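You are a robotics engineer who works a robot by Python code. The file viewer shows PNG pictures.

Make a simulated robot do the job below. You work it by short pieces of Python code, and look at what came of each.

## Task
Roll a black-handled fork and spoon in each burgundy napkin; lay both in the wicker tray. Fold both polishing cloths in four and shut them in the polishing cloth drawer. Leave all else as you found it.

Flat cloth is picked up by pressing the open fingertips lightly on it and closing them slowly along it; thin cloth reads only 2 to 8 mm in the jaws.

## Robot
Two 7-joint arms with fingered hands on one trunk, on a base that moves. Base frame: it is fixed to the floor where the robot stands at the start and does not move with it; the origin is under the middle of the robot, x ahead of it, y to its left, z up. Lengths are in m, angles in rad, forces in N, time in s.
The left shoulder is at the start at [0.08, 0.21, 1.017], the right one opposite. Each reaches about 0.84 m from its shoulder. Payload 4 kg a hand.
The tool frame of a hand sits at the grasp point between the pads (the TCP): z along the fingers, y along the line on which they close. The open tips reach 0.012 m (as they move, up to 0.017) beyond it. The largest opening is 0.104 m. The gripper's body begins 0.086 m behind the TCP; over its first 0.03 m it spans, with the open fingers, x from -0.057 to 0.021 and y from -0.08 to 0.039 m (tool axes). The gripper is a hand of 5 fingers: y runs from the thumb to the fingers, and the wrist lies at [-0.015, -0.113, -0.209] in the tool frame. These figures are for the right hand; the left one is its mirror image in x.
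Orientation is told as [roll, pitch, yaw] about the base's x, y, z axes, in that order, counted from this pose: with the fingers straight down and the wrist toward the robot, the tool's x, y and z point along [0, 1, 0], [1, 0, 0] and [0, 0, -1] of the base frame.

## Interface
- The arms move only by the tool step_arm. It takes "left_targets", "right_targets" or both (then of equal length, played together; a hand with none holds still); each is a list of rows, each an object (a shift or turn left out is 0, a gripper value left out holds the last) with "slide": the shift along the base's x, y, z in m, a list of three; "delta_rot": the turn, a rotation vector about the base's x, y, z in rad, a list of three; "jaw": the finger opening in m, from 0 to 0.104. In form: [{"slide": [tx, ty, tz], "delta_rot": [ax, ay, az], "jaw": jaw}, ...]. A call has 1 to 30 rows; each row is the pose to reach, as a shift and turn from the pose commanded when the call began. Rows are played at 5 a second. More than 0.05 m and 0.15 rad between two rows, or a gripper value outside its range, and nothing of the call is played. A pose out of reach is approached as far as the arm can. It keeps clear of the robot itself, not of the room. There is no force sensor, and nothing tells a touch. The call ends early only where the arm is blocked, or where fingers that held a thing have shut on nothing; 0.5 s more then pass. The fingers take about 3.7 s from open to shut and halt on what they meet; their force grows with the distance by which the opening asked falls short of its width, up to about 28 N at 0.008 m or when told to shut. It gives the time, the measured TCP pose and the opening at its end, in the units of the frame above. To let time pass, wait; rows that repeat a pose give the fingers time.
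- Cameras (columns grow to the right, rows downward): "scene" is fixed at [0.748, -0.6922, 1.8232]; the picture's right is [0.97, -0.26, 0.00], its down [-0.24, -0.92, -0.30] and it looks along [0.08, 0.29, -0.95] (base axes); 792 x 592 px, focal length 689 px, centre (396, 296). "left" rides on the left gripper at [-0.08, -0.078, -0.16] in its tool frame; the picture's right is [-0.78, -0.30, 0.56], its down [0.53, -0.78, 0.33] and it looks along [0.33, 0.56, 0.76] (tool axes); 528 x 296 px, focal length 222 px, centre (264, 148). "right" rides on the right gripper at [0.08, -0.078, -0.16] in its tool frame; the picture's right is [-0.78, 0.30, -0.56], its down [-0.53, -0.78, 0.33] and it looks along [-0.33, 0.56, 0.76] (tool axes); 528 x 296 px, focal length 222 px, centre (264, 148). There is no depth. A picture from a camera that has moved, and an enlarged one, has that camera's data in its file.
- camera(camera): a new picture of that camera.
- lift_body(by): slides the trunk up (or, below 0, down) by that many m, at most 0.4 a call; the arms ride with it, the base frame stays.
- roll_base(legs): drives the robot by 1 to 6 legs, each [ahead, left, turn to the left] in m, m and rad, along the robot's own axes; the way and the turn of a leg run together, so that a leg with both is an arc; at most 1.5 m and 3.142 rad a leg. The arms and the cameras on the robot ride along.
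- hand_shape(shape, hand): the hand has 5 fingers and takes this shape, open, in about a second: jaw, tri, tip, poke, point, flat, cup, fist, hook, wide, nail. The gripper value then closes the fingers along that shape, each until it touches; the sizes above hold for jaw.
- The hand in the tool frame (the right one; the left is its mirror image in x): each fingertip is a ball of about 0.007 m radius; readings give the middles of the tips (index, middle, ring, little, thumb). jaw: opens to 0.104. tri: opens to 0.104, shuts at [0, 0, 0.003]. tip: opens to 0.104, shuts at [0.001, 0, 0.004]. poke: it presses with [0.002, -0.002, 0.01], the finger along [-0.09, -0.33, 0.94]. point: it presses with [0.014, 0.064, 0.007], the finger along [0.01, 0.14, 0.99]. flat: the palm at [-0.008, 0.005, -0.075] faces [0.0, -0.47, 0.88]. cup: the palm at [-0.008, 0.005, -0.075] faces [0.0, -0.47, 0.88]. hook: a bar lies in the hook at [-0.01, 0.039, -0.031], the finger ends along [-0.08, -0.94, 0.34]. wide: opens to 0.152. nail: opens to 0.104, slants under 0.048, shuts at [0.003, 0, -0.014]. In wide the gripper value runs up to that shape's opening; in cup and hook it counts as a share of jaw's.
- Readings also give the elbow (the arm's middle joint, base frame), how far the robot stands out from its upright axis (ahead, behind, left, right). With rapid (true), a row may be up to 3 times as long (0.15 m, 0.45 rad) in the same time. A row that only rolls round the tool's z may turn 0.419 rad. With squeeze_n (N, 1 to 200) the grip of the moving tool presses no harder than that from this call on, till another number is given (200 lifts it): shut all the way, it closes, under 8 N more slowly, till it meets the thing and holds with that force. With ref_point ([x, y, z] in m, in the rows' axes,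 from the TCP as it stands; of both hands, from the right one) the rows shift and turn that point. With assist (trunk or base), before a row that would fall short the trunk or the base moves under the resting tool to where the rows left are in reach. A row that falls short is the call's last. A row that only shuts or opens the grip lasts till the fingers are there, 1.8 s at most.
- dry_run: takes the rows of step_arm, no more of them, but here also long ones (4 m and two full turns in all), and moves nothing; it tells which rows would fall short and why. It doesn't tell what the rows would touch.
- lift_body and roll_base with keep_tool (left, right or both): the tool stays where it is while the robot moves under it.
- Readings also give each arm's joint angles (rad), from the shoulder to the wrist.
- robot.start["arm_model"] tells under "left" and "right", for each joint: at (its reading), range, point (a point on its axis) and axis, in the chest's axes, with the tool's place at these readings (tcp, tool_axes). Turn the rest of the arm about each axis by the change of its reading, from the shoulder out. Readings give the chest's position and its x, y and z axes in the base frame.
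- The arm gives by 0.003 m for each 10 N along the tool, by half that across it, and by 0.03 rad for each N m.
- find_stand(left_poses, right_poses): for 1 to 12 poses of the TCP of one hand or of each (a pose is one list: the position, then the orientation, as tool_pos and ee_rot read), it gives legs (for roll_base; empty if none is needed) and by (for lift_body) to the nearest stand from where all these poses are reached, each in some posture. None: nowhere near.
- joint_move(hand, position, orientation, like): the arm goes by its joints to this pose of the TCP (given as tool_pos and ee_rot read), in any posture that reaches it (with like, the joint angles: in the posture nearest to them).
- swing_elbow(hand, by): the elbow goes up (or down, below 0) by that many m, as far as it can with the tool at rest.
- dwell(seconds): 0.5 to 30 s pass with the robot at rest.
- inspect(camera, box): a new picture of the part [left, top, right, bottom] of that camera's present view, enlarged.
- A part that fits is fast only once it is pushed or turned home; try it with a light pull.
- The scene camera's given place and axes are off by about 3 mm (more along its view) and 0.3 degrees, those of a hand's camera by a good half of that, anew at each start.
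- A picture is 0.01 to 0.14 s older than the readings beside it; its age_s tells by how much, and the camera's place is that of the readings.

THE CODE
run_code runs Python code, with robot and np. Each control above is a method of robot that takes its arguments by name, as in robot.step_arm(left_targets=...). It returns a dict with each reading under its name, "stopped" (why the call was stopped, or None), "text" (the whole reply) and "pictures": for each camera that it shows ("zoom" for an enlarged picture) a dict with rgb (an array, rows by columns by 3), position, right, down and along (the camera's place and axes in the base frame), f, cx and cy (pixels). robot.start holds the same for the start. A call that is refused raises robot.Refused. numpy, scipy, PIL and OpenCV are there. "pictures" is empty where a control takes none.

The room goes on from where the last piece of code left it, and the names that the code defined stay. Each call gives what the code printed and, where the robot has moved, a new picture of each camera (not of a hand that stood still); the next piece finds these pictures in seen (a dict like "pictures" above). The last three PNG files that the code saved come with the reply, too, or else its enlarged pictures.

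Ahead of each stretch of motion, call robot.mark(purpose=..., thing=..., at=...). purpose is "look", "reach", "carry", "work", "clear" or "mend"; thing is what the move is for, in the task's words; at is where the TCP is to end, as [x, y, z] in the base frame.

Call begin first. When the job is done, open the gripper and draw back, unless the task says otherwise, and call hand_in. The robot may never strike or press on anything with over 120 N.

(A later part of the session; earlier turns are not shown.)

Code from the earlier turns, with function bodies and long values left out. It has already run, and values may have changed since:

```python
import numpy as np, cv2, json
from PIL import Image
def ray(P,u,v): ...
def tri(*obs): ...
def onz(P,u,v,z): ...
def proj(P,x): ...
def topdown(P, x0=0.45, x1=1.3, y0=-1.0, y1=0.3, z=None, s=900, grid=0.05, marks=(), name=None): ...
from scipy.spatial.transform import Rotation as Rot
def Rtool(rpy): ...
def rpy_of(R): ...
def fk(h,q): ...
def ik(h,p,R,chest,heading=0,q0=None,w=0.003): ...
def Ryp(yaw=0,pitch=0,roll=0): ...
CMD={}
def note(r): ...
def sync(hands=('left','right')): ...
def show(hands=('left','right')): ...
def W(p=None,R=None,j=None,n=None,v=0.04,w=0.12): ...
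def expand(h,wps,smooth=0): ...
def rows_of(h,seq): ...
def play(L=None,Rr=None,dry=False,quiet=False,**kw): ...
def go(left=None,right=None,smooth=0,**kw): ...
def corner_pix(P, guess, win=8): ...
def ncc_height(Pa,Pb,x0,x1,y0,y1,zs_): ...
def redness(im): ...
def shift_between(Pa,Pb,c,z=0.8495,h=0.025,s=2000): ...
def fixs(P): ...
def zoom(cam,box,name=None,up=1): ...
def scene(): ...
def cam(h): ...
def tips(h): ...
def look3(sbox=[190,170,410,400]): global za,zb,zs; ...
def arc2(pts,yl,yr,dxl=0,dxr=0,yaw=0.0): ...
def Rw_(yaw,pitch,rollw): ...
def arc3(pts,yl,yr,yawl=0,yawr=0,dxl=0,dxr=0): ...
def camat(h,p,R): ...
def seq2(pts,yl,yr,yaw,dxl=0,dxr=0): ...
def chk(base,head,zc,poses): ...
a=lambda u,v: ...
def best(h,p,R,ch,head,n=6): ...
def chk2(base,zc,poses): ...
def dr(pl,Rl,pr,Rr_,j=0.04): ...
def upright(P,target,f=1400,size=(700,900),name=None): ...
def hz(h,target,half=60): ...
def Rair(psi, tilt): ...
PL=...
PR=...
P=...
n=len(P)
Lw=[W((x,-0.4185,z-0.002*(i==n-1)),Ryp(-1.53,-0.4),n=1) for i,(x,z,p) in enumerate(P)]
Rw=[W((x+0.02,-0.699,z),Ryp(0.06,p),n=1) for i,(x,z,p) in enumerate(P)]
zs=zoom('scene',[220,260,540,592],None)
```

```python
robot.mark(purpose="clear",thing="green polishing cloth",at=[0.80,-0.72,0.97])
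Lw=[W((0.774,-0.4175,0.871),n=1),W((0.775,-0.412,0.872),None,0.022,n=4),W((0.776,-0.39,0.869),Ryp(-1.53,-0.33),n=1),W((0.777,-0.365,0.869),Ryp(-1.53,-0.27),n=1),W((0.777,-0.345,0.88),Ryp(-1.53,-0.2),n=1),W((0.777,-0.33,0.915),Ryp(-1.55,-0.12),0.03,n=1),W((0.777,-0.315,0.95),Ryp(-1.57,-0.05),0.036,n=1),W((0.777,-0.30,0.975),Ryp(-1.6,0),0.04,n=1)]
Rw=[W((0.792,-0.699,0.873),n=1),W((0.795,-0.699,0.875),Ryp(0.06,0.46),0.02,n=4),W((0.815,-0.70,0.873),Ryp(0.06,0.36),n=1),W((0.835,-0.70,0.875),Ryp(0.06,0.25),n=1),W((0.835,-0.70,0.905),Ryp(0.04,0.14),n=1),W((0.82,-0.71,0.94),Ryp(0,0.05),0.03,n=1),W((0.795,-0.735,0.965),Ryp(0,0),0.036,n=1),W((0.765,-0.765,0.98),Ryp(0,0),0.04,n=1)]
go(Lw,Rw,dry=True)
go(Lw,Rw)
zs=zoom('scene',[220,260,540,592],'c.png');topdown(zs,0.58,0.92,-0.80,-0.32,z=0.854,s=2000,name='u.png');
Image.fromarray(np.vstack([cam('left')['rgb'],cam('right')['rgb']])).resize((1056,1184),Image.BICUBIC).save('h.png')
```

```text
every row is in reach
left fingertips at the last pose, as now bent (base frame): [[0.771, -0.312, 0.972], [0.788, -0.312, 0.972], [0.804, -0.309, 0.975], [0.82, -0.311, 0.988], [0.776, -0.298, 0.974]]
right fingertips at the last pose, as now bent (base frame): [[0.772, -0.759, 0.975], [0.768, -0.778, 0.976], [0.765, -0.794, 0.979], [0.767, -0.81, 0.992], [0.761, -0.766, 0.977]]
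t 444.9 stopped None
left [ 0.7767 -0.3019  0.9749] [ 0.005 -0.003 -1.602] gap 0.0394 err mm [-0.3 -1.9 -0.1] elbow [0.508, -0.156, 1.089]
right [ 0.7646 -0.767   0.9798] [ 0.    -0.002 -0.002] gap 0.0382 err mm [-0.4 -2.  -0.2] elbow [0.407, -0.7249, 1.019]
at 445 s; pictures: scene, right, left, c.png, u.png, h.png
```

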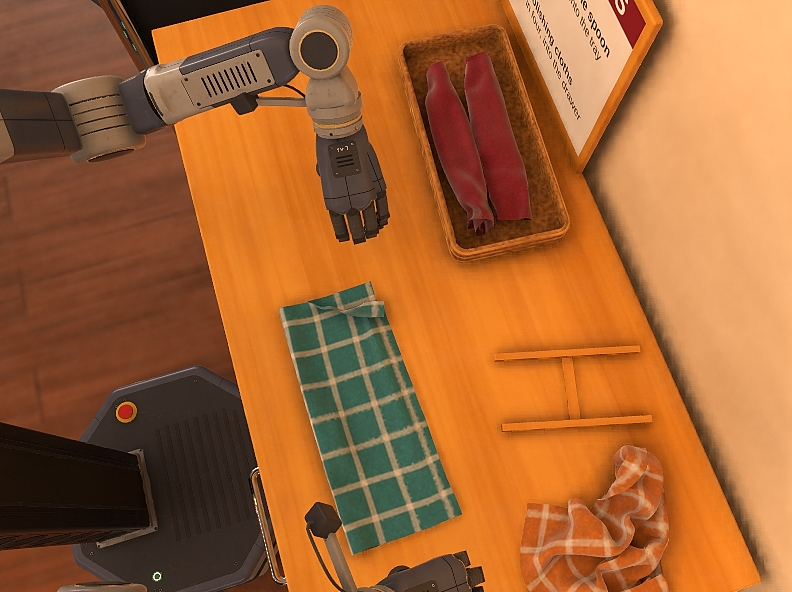

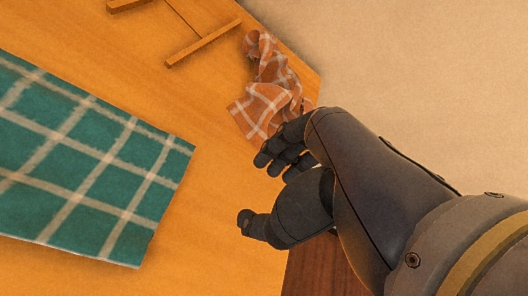

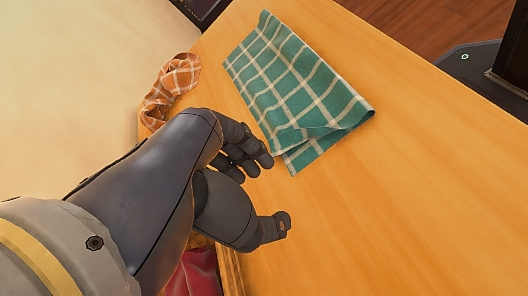

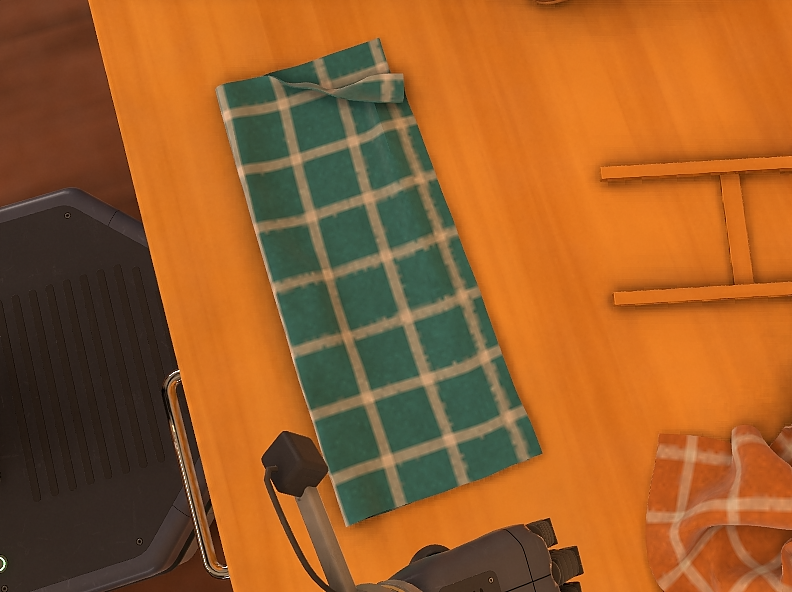

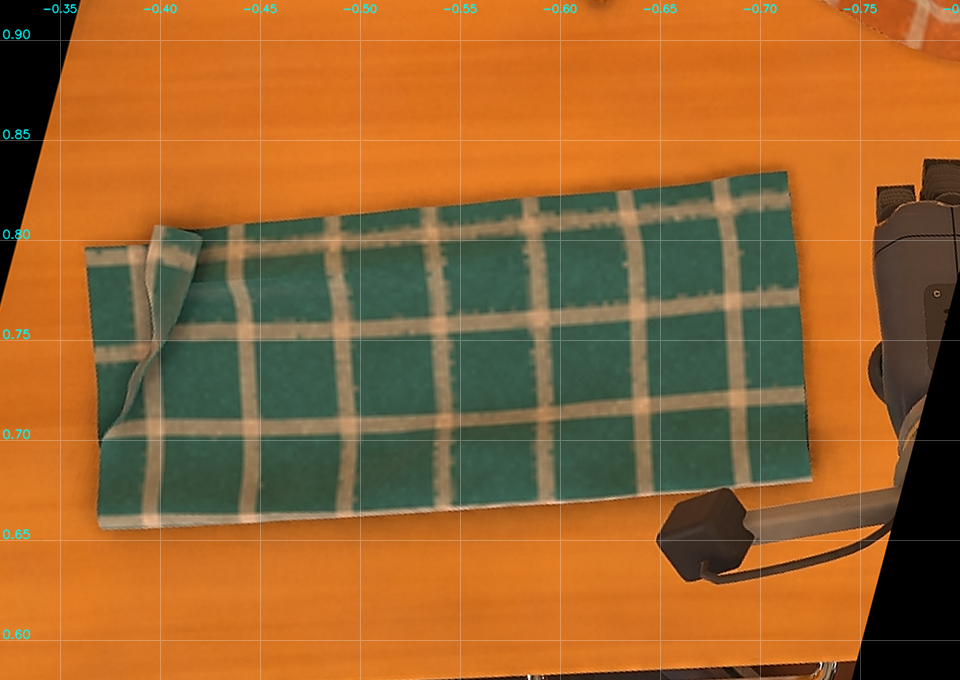

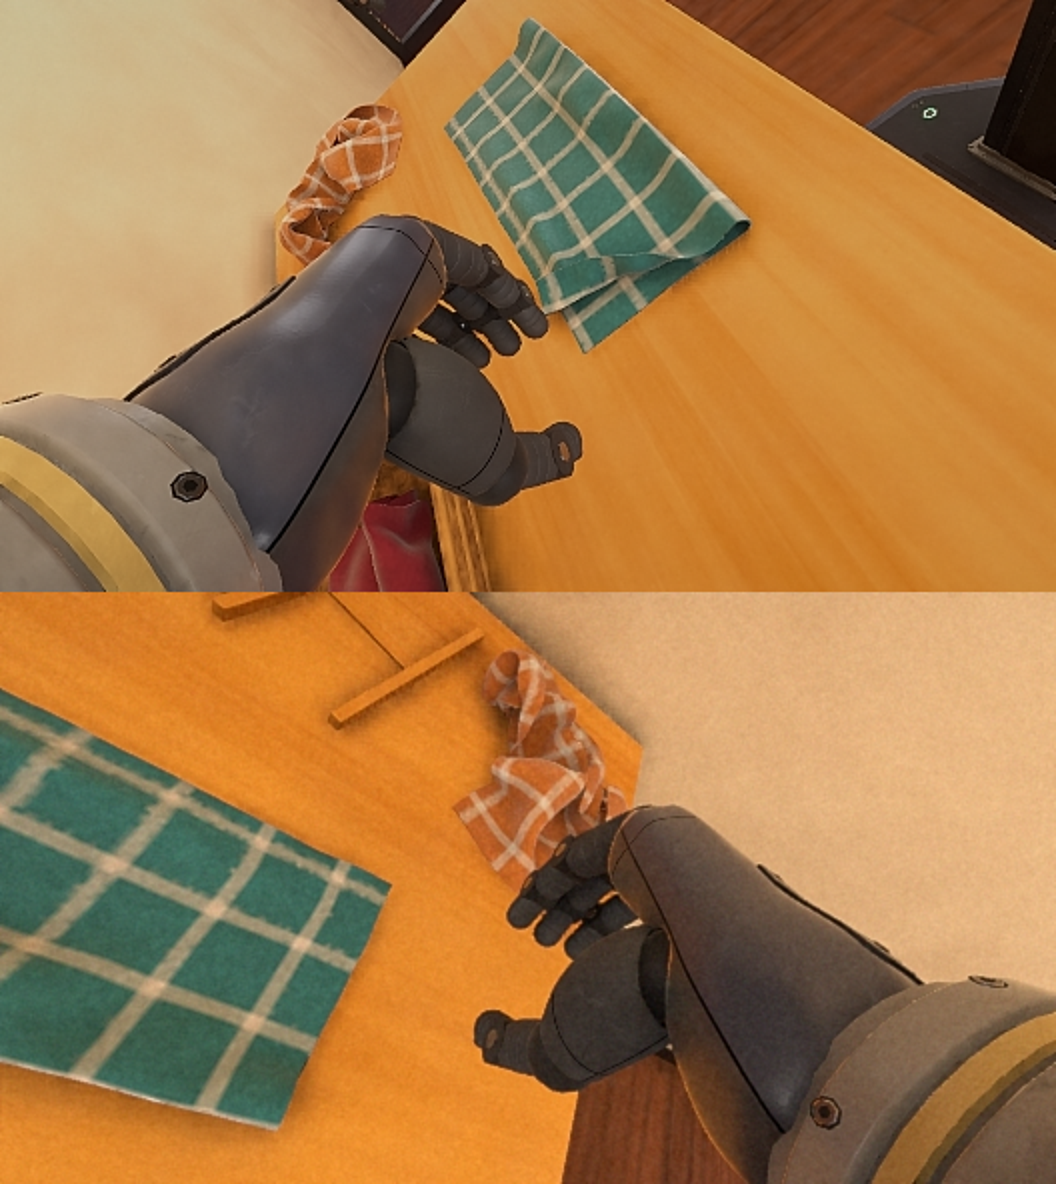

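```python
P=scene()
topdown(P,0.52,1.2,-0.95,0.2,0.852,900,name='td.png')
show()
```

```text
t 444.9 stopped None
left [ 0.7767 -0.3019  0.9749] [ 0.005 -0.003 -1.602] gap 0.0394 err mm [-0.3 -1.9 -0.1] elbow [0.508, -0.156, 1.089]
right [ 0.7646 -0.767   0.9798] [ 0.    -0.002 -0.002] gap 0.0382 err mm [-0.4 -2.  -0.2] elbow [0.407, -0.7249, 1.019]
at 445 s; pictures: td.png
```

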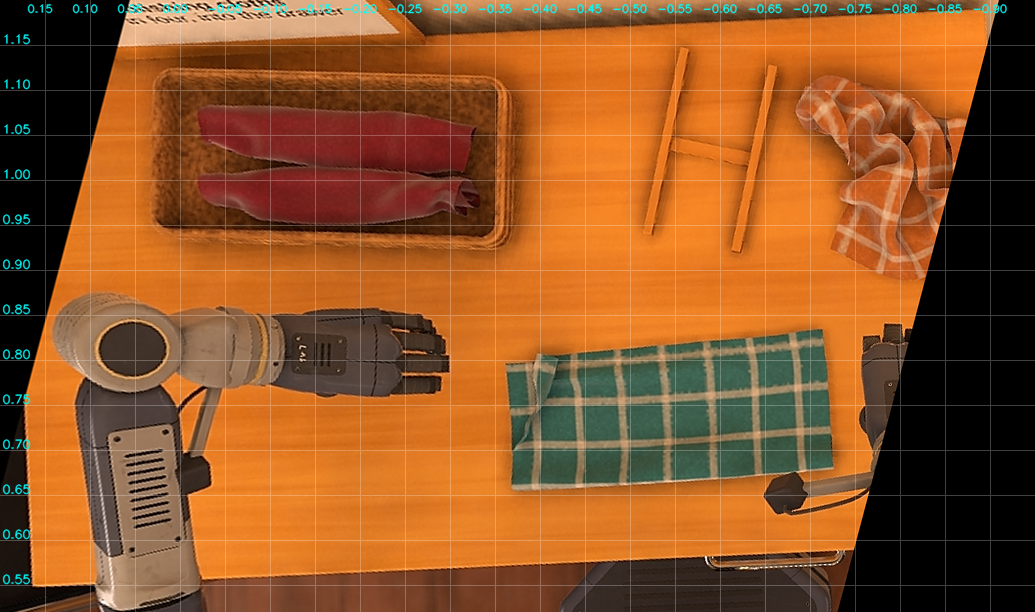

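```python
Image.fromarray(P['rgb']).save('s.png')
PL=cam('left')
za=zoom('left',[230,20,528,260],'a.png',2)
c=proj(P,[0.74,-0.40,0.852]);print(c)
zs=zoom('scene',[int(c[0]-70),int(c[1]-55),int(c[0]+70),int(c[1]+55)],'c.png')
```

```text
[339.560538   314.68381561]
at 445 s; pictures: s.png, a.png, c.png
```

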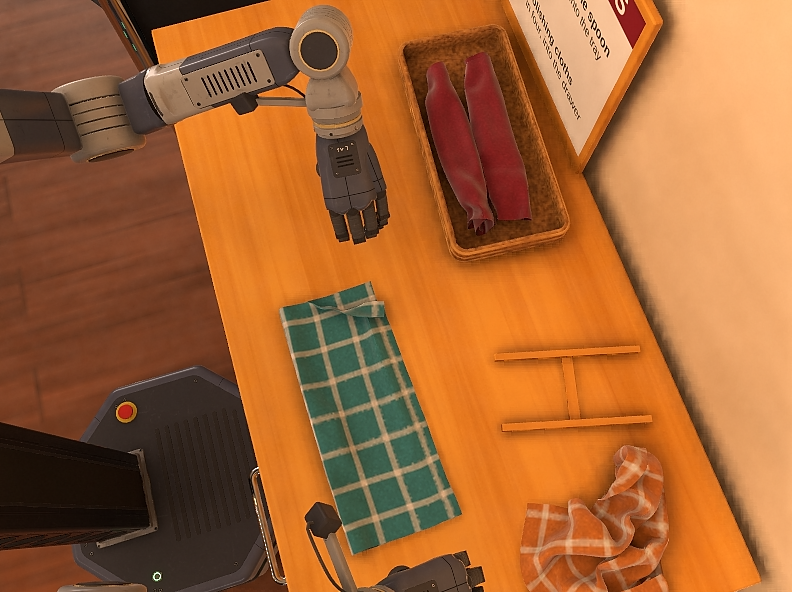

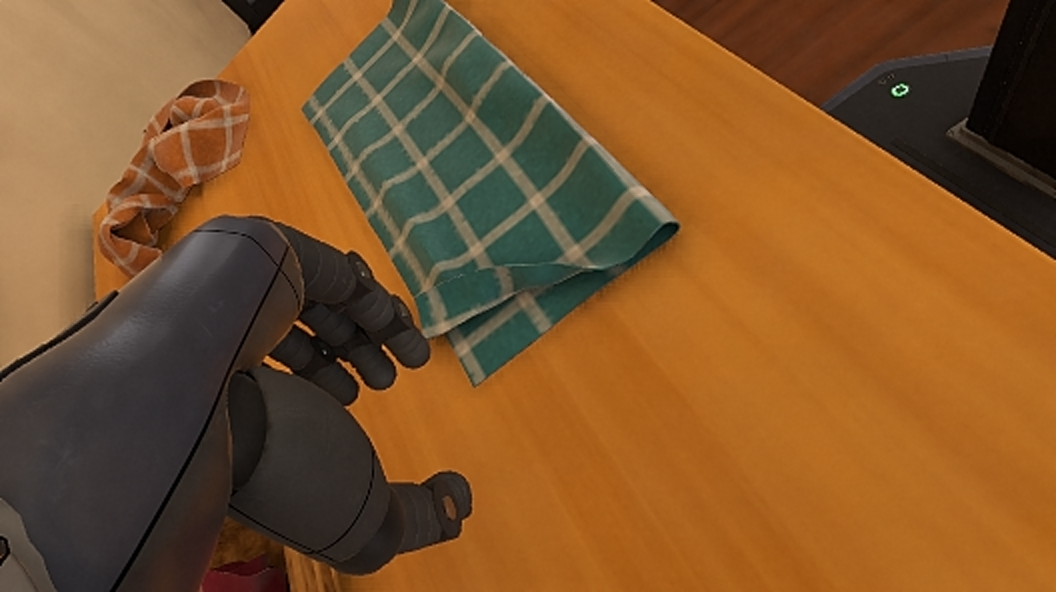

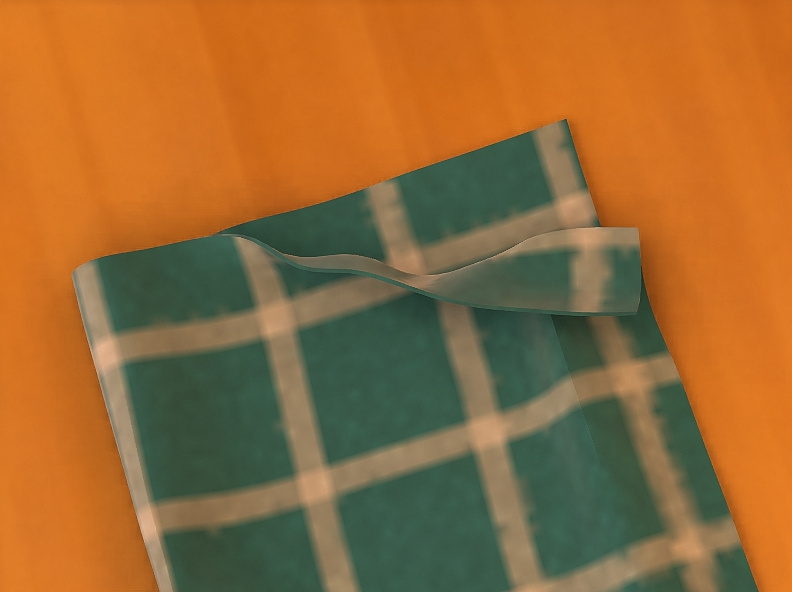

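```python
print(tri((zs,636,313),(za,415/2,300/2)), tri((zs,638,228),(za,425/2,337/2)), tri((zs,567,120),(za,474/2,385/2)), tri((zs,75,270),(za,678/2,228/2)))
print(za['rgb'].shape, zs['rgb'].shape)
b=(0.2953,-0.4973,0.047)
YL=-np.pi/2+0.06;YR=np.pi/2+0.06
for zc in (1.317,):
  for base in (b,(0.25,-0.54,0.047)):
    print(base,zc)
    chk2(base,zc,[('left','pinch',(0.777,-0.38,0.86),Ryp(YL,-0.025)),('left','top',(0.79,-0.53,1.02),Ryp(YL,0)),('left','end',(0.80,-0.69,0.873),Ryp(YL,0)),
      ('right','pinch',(0.677,-0.385,0.86),Ryp(YR,-0.025)),('right','top',(0.69,-0.535,1.02),Ryp(YR,0)),('right','end',(0.70,-0.70,0.873),Ryp(YR,0))])
print(dr((0.777,-0.38,0.87),Ryp(YL,-0.025),(0.677,-0.385,0.87),Ryp(YR,-0.025)))
```

```text
(array([ 0.7999, -0.425 ,  0.8686]), [0.0007, 0.0007]) (array([ 0.8063, -0.4008,  0.8634]), [0.0011, 0.0011]) (array([ 0.7955, -0.3615,  0.8497]), [0.0015, 0.0015]) (array([ 0.6562, -0.3706,  0.8561]), [0.0007, 0.0007])
(296, 528, 3) (592, 792, 3)
(0.2953, -0.4973, 0.047) 1.317
left  pinch      [ 0.777 -0.38   0.86 ] err 0.0000 margin 0.85 [ 0.64  0.8  -1.35  1.1   1.45 -1.15 -1.31] elb [ 0.52 -0.13  1.1 ]
left  top        [ 0.79 -0.53  1.02] err 0.0000 margin 0.80 [ 0.26  1.12 -1.25  1.25  1.45 -1.2  -0.72] elb [ 0.61 -0.18  1.18]
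left  end        [ 0.8   -0.69   0.873] err 0.0001 margin 0.33 [-0.46  1.04 -0.98  0.37  1.43 -0.87 -1.06] elb [ 0.6  -0.37  1.16]
right pinch      [ 0.677 -0.385  0.86 ] err 0.0000 margin 1.08 [ 0.31  0.69 -1.44  1.32  1.13 -0.92 -0.75] elb [ 0.56 -0.77  1.08]
right top        [ 0.69  -0.535  1.02 ] err 0.0000 margin 0.75 [ 0.82  1.04 -1.48  1.79  1.47 -1.26 -0.71] elb [ 0.55 -0.89  1.16]
right end        [ 0.7   -0.7    0.873] err 0.0000 margin 0.60 [ 1.27  0.81 -1.64  1.43  1.48 -1.31 -1.47] elb [ 0.44 -0.91  1.11]
(0.25, -0.54, 0.047) 1.317
left  pinch      [ 0.777 -0.38   0.86 ] err 0.0000 margin 0.76 [ 0.52  0.87 -1.16  0.83  1.48 -1.25 -1.51] elb [ 0.5  -0.19  1.12]
left  top        [ 0.79 -0.53  1.02] err 0.0000 margin 0.72 [ 0.26  1.13 -1.15  1.07  1.49 -1.28 -0.92] elb [ 0.57 -0.23  1.18]
left  end        [ 0.8   -0.69   0.873] err 0.0001 margin 0.02 [-0.49  1.14 -0.82  0.07  1.48 -0.94 -1.36] elb [ 0.57 -0.43  1.18]
right pinch      [ 0.677 -0.385  0.86 ] err 0.0000 margin 1.00 [ 0.05  0.84 -1.35  1.03  1.33 -0.85 -0.83] elb [ 0.56 -0.76  1.11]
right top        [ 0.69  -0.535  1.02 ] err 0.0000 margin 0.75 [ 0.58  1.05 -1.37  1.57  1.47 -1.25 -0.73] elb [ 0.55 -0.89  1.17]
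right end        [ 0.7   -0.7    0.873] err 0.0000 margin 0.72 [ 1.    0.8  -1.49  1.29  1.45 -1.29 -1.41] elb [ 0.45 -0.93  1.11]
every row is in reach
left fingertips at the last pose, as now bent (base frame): [[0.773, -0.409, 0.867], [0.79, -0.408, 0.867], [0.807, -0.408, 0.871], [0.822, -0.408, 0.883], [0.775, -0.354, 0.867]]
right fingertips at the last pose, as now bent (base frame): [[0.669, -0.36, 0.866], [0.686, -0.359, 0.866], [0.702, -0.359, 0.87], [0.718, -0.356, 0.882], [0.678, -0.414, 0.866]]
at 445 s; pictures: scene
```

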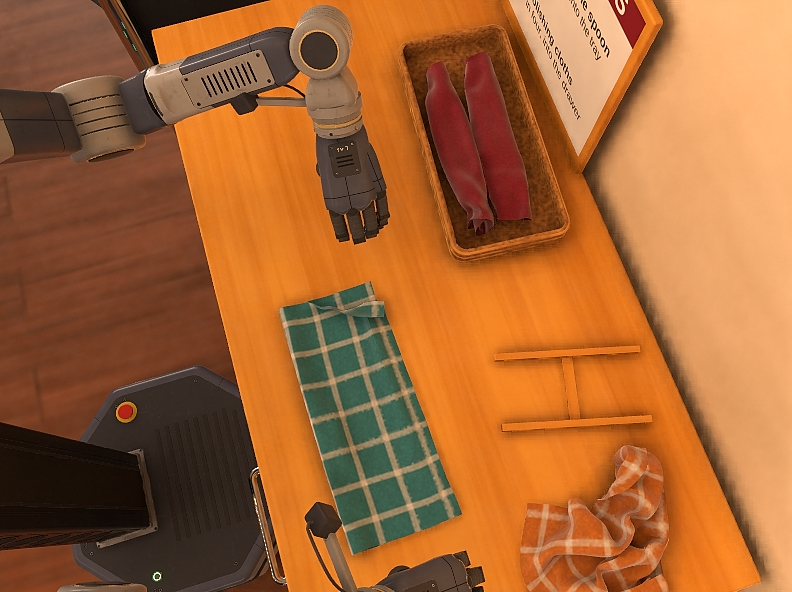

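```python
CMD['left']['j']=0.04;CMD['right']['j']=0.04
robot.mark(purpose='work',thing='green polishing cloth: smooth the turned-up corner',at=[0.772,-0.33,0.89])
Rb=Ryp(-np.pi/2-0.1,0.15)
Lw=[W((0.774,-0.39,0.915),Rb,0.06,n=4),W((0.774,-0.408,0.885),Rb,n=2),W((0.774,-0.410,0.8725),Rb,n=2),W((0.774,-0.37,0.8725),Rb,n=4),W((0.772,-0.335,0.8715),Rb,n=4),W((0.773,-0.325,0.89),Ryp(YL,0.05),0.05,n=2),W((0.777,-0.34,0.915),Ryp(YL,-0.025),0.04,n=2)]
go(Lw,None)
print(tips('left'))
za=zoom('left',[230,20,528,260],'a.png',2)
zs=zoom('scene',[int(c[0]-70),int(c[1]-55),int(c[0]+70),int(c[1]+55)],'c.png')
```

```text
t 449.4 stopped None
left [ 0.7764 -0.3428  0.9154] [-0.002 -0.023 -1.511] gap 0.0401 err mm [-0.6 -2.8  0.4] elbow [0.49, -0.176, 1.068]
[[ 0.7716 -0.3705  0.9121]
 [ 0.7887 -0.3706  0.9125]
 [ 0.8065 -0.369   0.9165]
 [ 0.8206 -0.3703  0.9269]
 [ 0.7748 -0.3169  0.9116]]
at 449 s; pictures: scene, left, a.png, c.png
```

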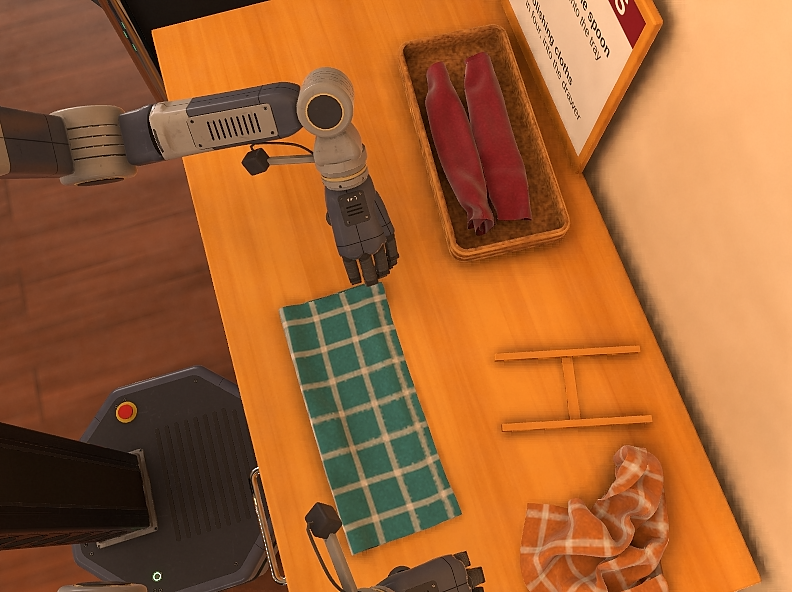

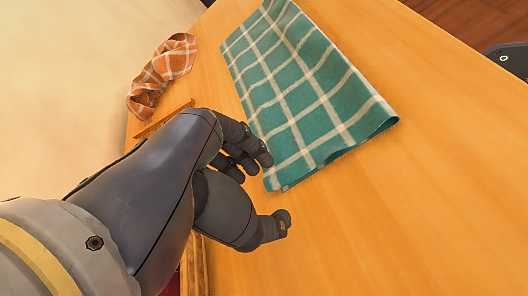

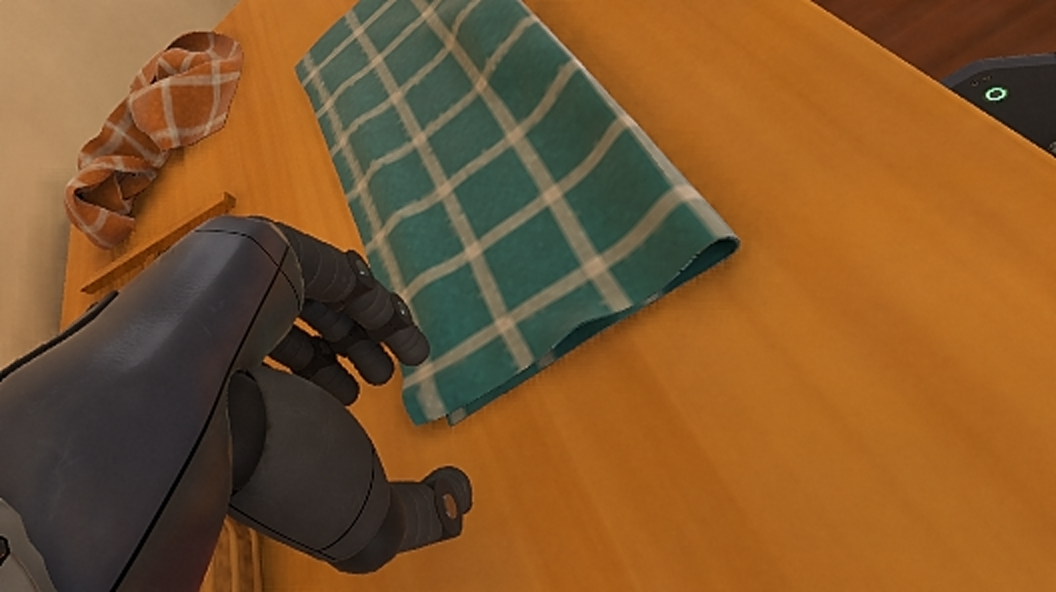

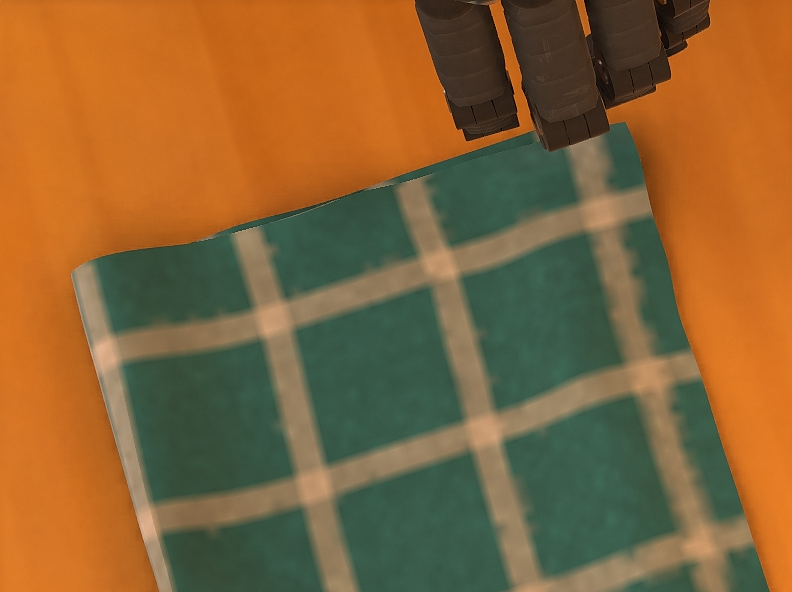

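```python
print(onz(zs,626,124,0.854),onz(zs,430,176,0.853),onz(zs,170,247,0.856))
YL=-np.pi/2+0.06;YR=np.pi/2+0.06
RLp=Ryp(YL,-0.05);RRp=Ryp(YR,-0.01)
pl=np.array([0.775,-0.379,0.860]);pr=np.array([0.678,-0.386,0.860])
def drpath(Ls,Rs,j=0.0):
    a={}
    for h,S in(('left',Ls),('right',Rs)):
        if S is None: continue
        cc=CMD[h];a[h+'_targets']=[dict(slide=list(map(float,np.array(p)-cc['p'])),delta_rot=list(map(float,Rot.from_matrix(R@cc['R'].T).as_rotvec())),jaw=j) for p,R in S]
    return robot.dry_run(**a)['text']
print(drpath([(CMD['left']['p'],RLp),(pl+[0,0,0.03],RLp),(pl,RLp),(pl+[0.012,-0.155,0.115],RLp),((0.80,-0.683,0.873),RLp),((0.803,-0.73,0.873),RLp)],
             [((0.70,-0.55,0.97),Ryp(1.0,0)),(pr+[0,0,0.03],RRp),(pr,RRp),(pr+[0.012,-0.155,0.115],RRp),((0.703,-0.69,0.873),RRp),((0.706,-0.737,0.873),RRp)],0.04))
```

```text
[ 0.81219626 -0.36766566  0.854     ] [ 0.75644979 -0.36820048  0.853     ] [ 0.68325307 -0.37088759  0.856     ]
every row is in reach
left fingertips at the last pose, as now bent (base frame): [[0.799, -0.759, 0.871], [0.816, -0.759, 0.871], [0.833, -0.758, 0.875], [0.848, -0.759, 0.887], [0.801, -0.706, 0.869]]
right fingertips at the last pose, as now bent (base frame): [[0.698, -0.712, 0.869], [0.715, -0.711, 0.869], [0.731, -0.711, 0.873], [0.747, -0.708, 0.885], [0.707, -0.766, 0.869]]
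at 449 s; pictures: scene
```

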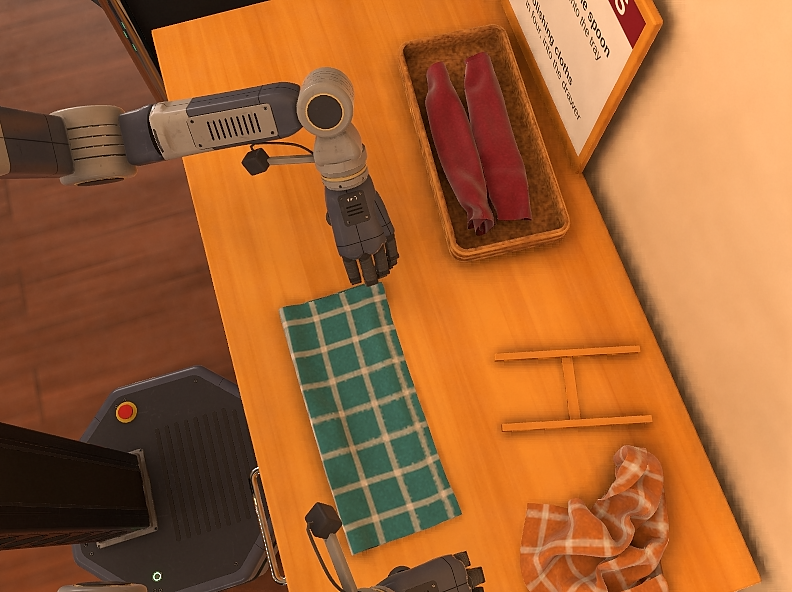

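```python
robot.mark(purpose='reach',thing='green polishing cloth: left end of the strip',at=list(map(float,pl)))
Rw=[W((0.69,-0.50,0.95),Ryp(1.25,0),n=9),W(pr+[0,-0.01,0.035],RRp,n=4),W(pr+[0,0,0.008],RRp,n=2),W(pr,RRp,n=2)]
Lw=[W(None,None,n=9),W(pl+[0,0.003,0.032],RLp,n=4),W(pl+[0,0,0.008],RLp,n=2),W(pl,RLp,n=2)]
go(Lw,Rw)
print(tips('left'));print(tips('right'))
za=zoom('left',[230,20,528,260],'a.png',2);zb=zoom('right',[0,20,298,260],'b.png',2)
```

```text
t 453.3 stopped None
left [ 0.7747 -0.3813  0.8631] [ 0.003 -0.049 -1.513] gap 0.0412 err mm [-0.3 -2.3  3.1] elbow [0.486, -0.197, 1.059]
right [ 0.6774 -0.3872  0.8634] [ 0.002 -0.012  1.627] gap 0.0392 err mm [-0.6 -1.2  3.4] elbow [0.483, -0.709, 1.035]
[[ 0.7699 -0.4091  0.8605]
 [ 0.7871 -0.4076  0.8608]
 [ 0.8048 -0.4075  0.8651]
 [ 0.8188 -0.4086  0.8756]
 [ 0.7735 -0.354   0.8596]]
[[ 0.6697 -0.3609  0.8601]
 [ 0.6867 -0.3595  0.8596]
 [ 0.7029 -0.3598  0.8636]
 [ 0.7188 -0.3567  0.8756]
 [ 0.6789 -0.4147  0.8601]]
at 453 s; pictures: scene, right, left, a.png, b.png
```

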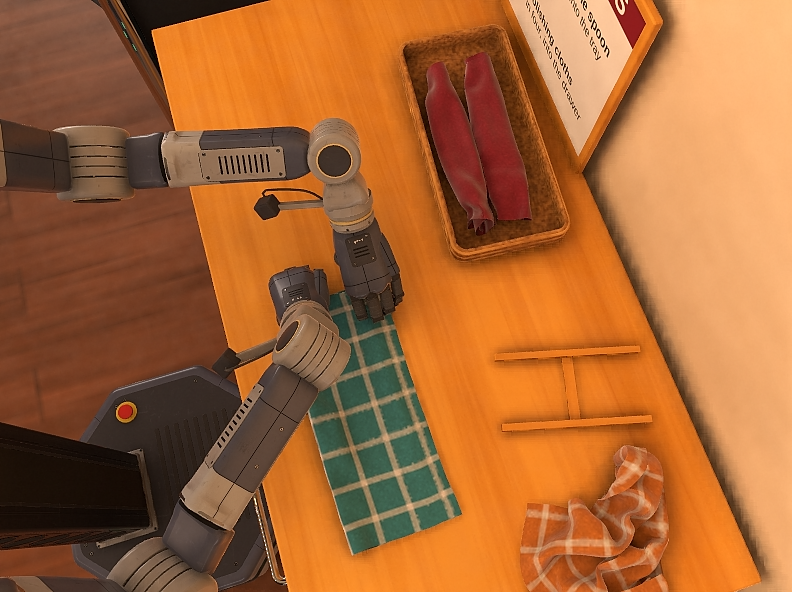

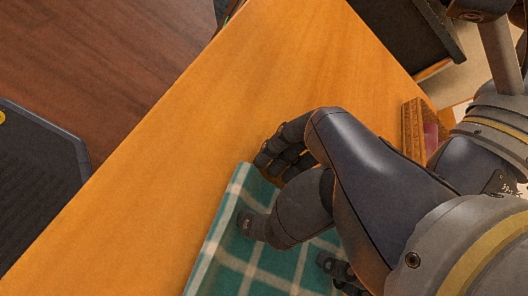

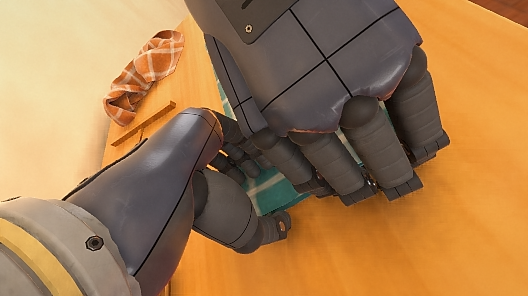

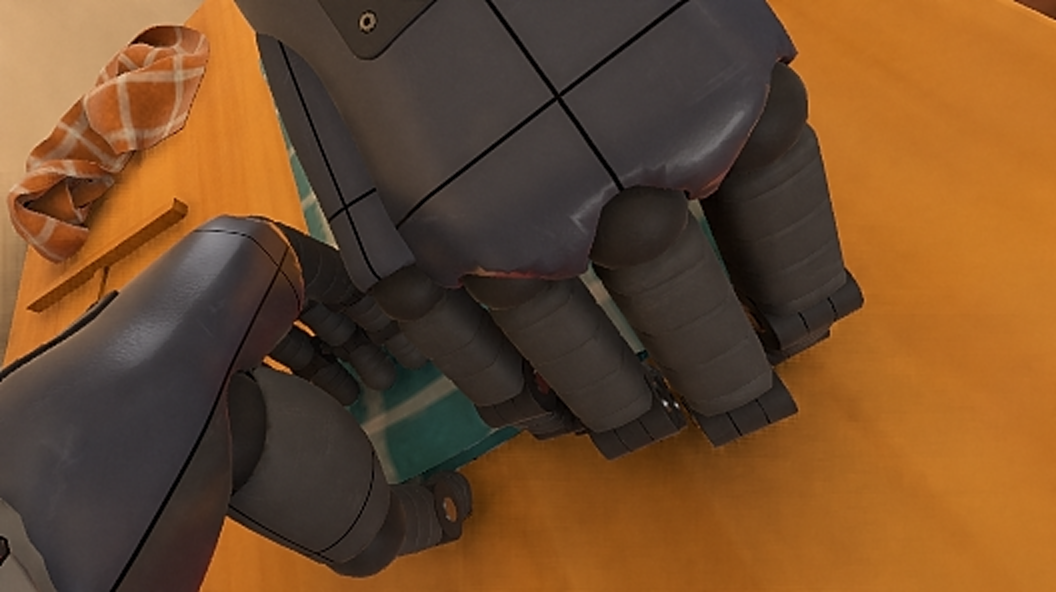

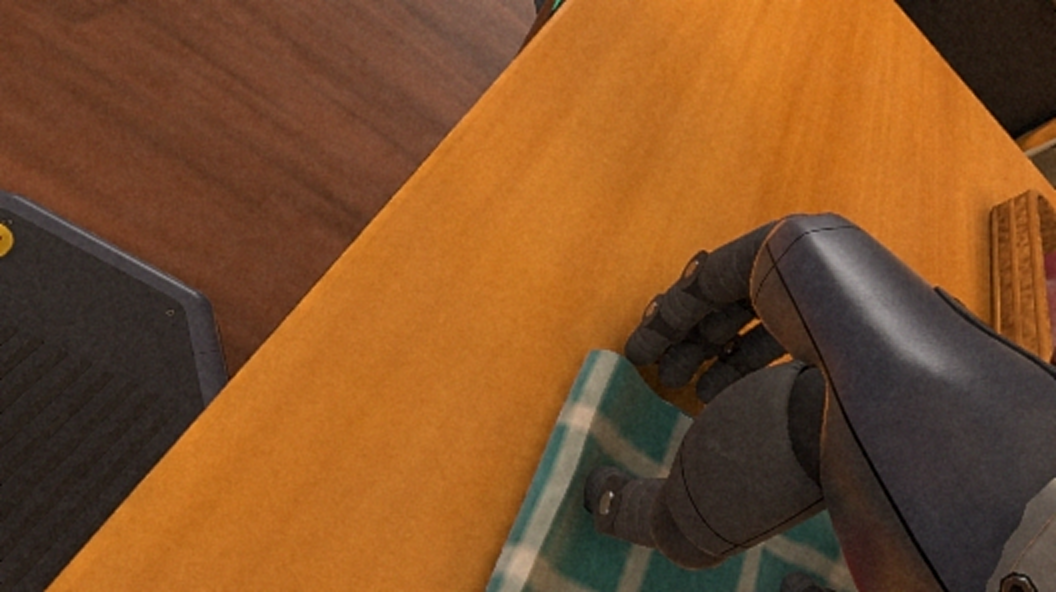

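```python
d=np.array([np.sin(0.06),-np.cos(0.06),0])
Lw=[W(pl+0.008*d+[0,0,-0.0005],Ryp(YL,-0.07),0.0,n=10),W(None,None,0.0,n=2)]
Rw=[W(pr+0.008*d+[0,0,-0.0005],Ryp(YR,0.015),0.0,n=10),W(None,None,0.0,n=2)]
r=go(Lw,Rw,squeeze_n=12)
za=zoom('left',[230,20,528,260],'a.png',2);zb=zoom('right',[0,20,298,260],'b.png',2)
```

```text
t 456.2 stopped None
left [ 0.7749 -0.3884  0.8621] [ 0.    -0.07  -1.515] gap 0.0083 err mm [-0.6 -1.4  2.6] elbow [0.487, -0.199, 1.058]
right [ 0.6784 -0.3939  0.8621] [-0.002  0.009  1.627] gap 0.011 err mm [-0.1  0.1  2.6] elbow [0.481, -0.711, 1.035]
at 456 s; pictures: scene, right, left, a.png, b.png
```

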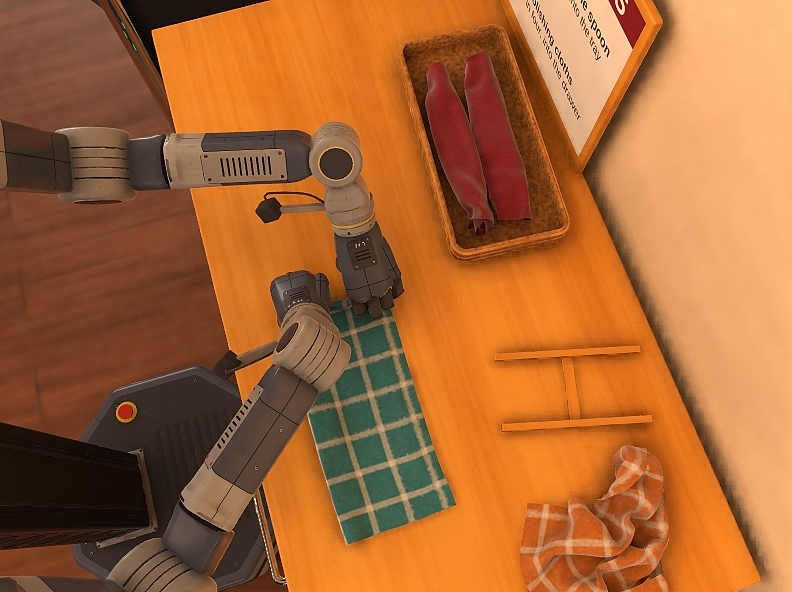

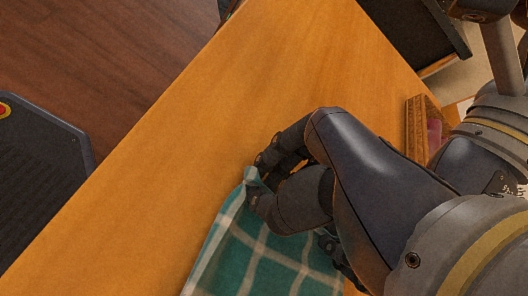

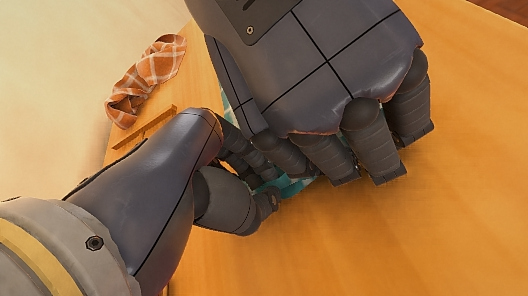

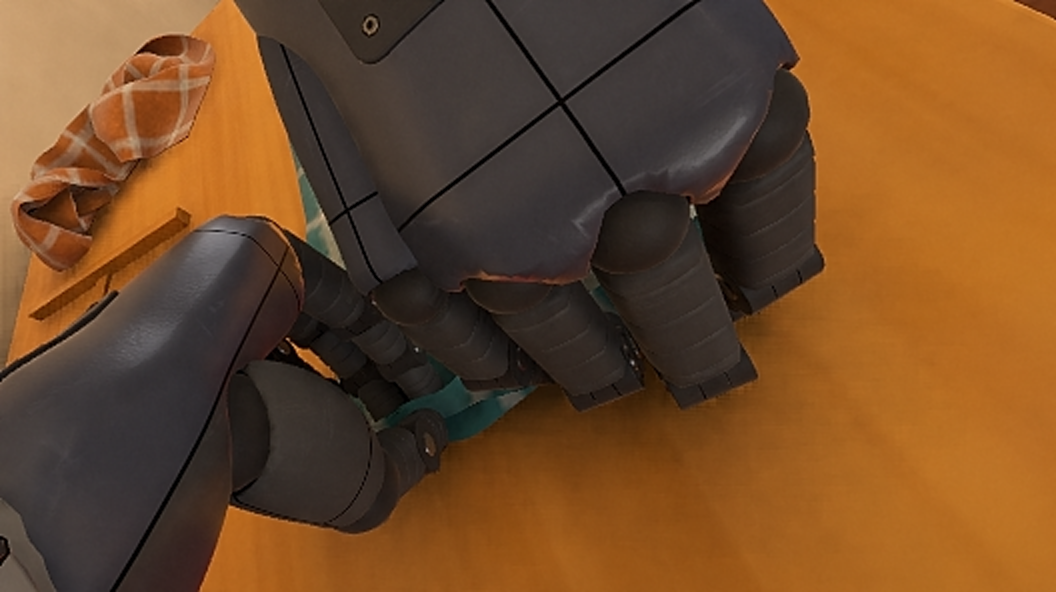

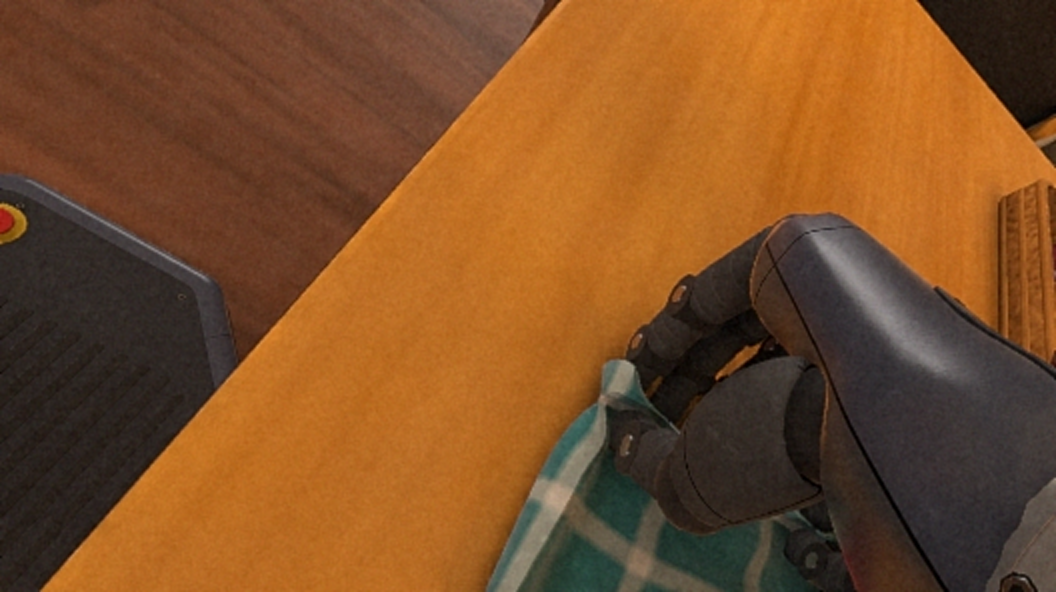

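```python
P=scene()
zr=zoom('scene',[320,450,480,570],'c.png')
print(onz(P,346,544,0.856),onz(P,455.5,503,0.852))
robot.mark(purpose='work',thing='green polishing cloth: second fold',at=[0.787,-0.535,0.975])
pl1=CMD['left']['p'].copy();pr1=CMD['right']['p'].copy()
RL1=Ryp(YL,-0.05);RR1=Ryp(YR,0.015)
path=[(0.004,0.012,1),(0.022,0.032,1),(0.05,0.06,2),(0.10,0.103,2),(0.135,0.115,2)]
Lw=[W(pl1+s*d+[0,0,h],RL1,0.0,n=n) for s,h,n in path];Rw=[W(pr1+s*d+[0,0,h],RR1,0.0,n=n) for s,h,n in path]
r=go(Lw,Rw,squeeze_n=12)
za=zoom('left',[230,20,528,296],'a.png',2);zb=zoom('right',[0,20,298,296],'b.png',2)
```

```text
[ 0.67545839 -0.70996981  0.856     ] [ 0.83022763 -0.69706963  0.852     ]
t 458.5 stopped None
left [ 0.7834 -0.5244  0.9748] [ 0.004 -0.051 -1.513] gap 0.0059 err mm [-0.2 -2.7  0.3] elbow [0.554, -0.232, 1.092]
right [ 0.6858 -0.5309  0.9743] [0.    0.014 1.627] gap 0.0061 err mm [-0.8 -2.2 -0.2] elbow [0.465, -0.738, 1.031]
at 459 s; pictures: scene, right, left, c.png, a.png, b.png
```

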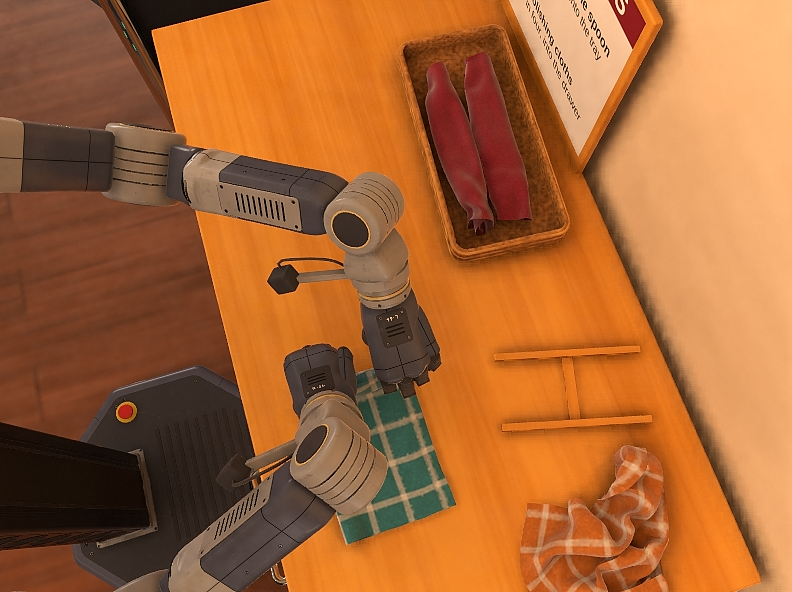

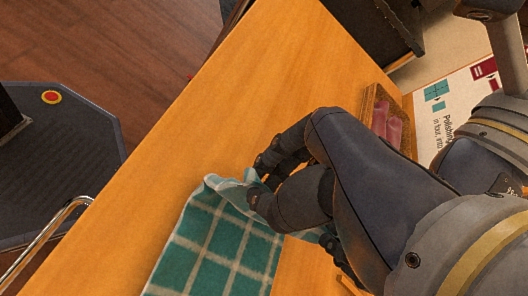

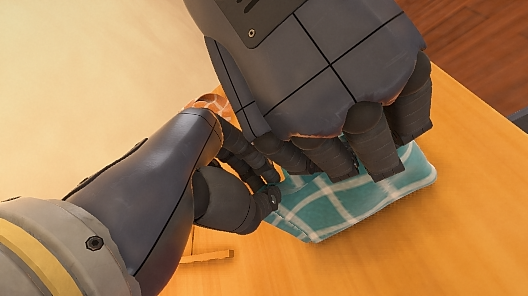

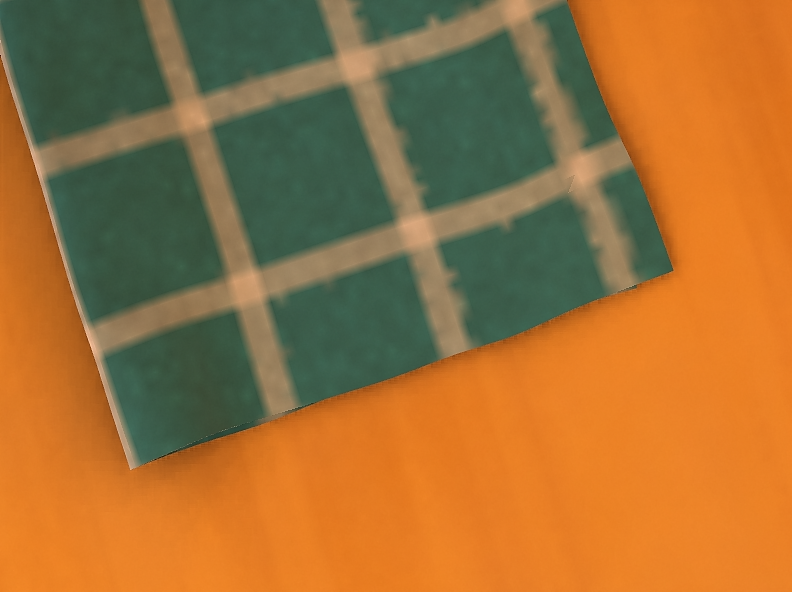

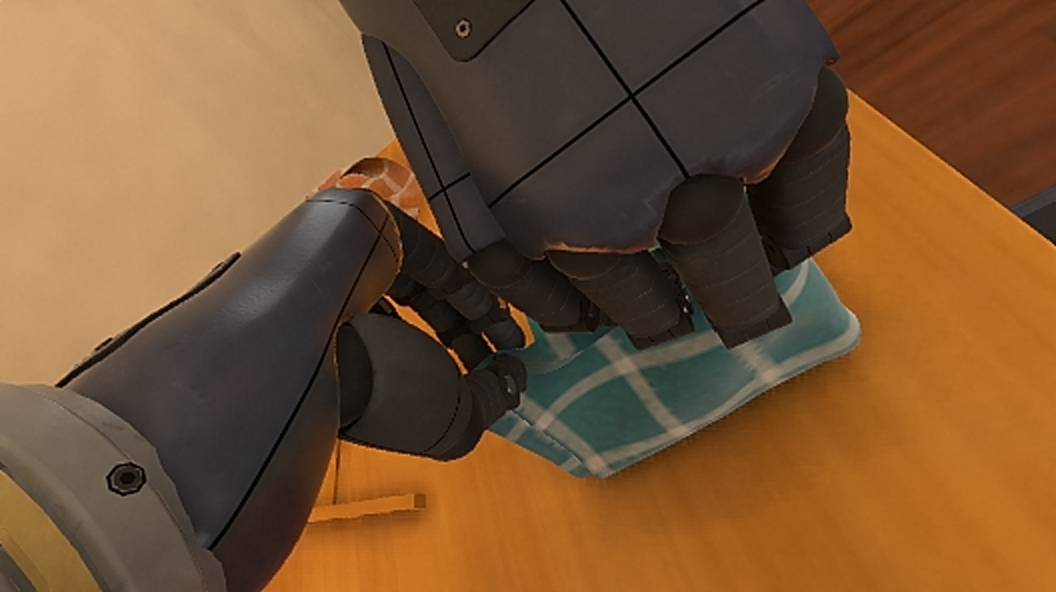

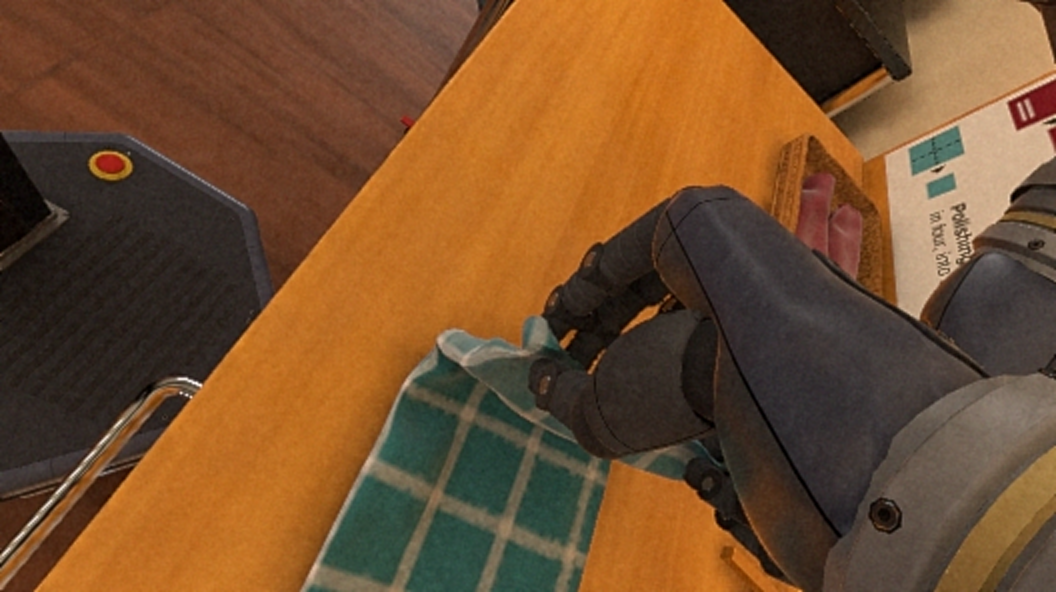

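```python
robot.mark(purpose='work',thing='green polishing cloth: second fold',at=[0.7955,-0.667,0.878])
pl2=CMD['left']['p'].copy();pr2=CMD['right']['p'].copy()
el=np.array([0.7955,-0.666,0.879]);er=np.array([0.6975,-0.673,0.879])
def mid(a,b,s,z): 
    p=a+(b-a)*s;p[2]=z;return p
path=[(0.25,0.972,2),(0.55,0.945,2),(0.82,0.91,2),(1.0,0.879,3)]
Lw=[W(mid(pl2,el,s,z),RL1,0.0,n=n) for s,z,n in path];Rw=[W(mid(pr2,er,s,z),RR1,0.0,n=n) for s,z,n in path]
r=go(Lw,Rw,squeeze_n=12)
za=zoom('left',[230,20,528,296],'a.png',2);zb=zoom('right',[0,20,298,296],'b.png',2);zs=zoom('scene',[290,390,490,570],'c.png')
```

```text
t 461.5 stopped None
left [ 0.7952 -0.6679  0.8794] [ 0.004 -0.051 -1.513] gap 0.0059 err mm [-0.3 -1.9  0.4] elbow [0.582, -0.338, 1.117]
right [ 0.6976 -0.6757  0.8786] [0.    0.012 1.627] gap 0.0063 err mm [ 0.1 -2.7 -0.4] elbow [0.426, -0.745, 1.024]
at 462 s; pictures: scene, right, left, a.png, b.png, c.png
```

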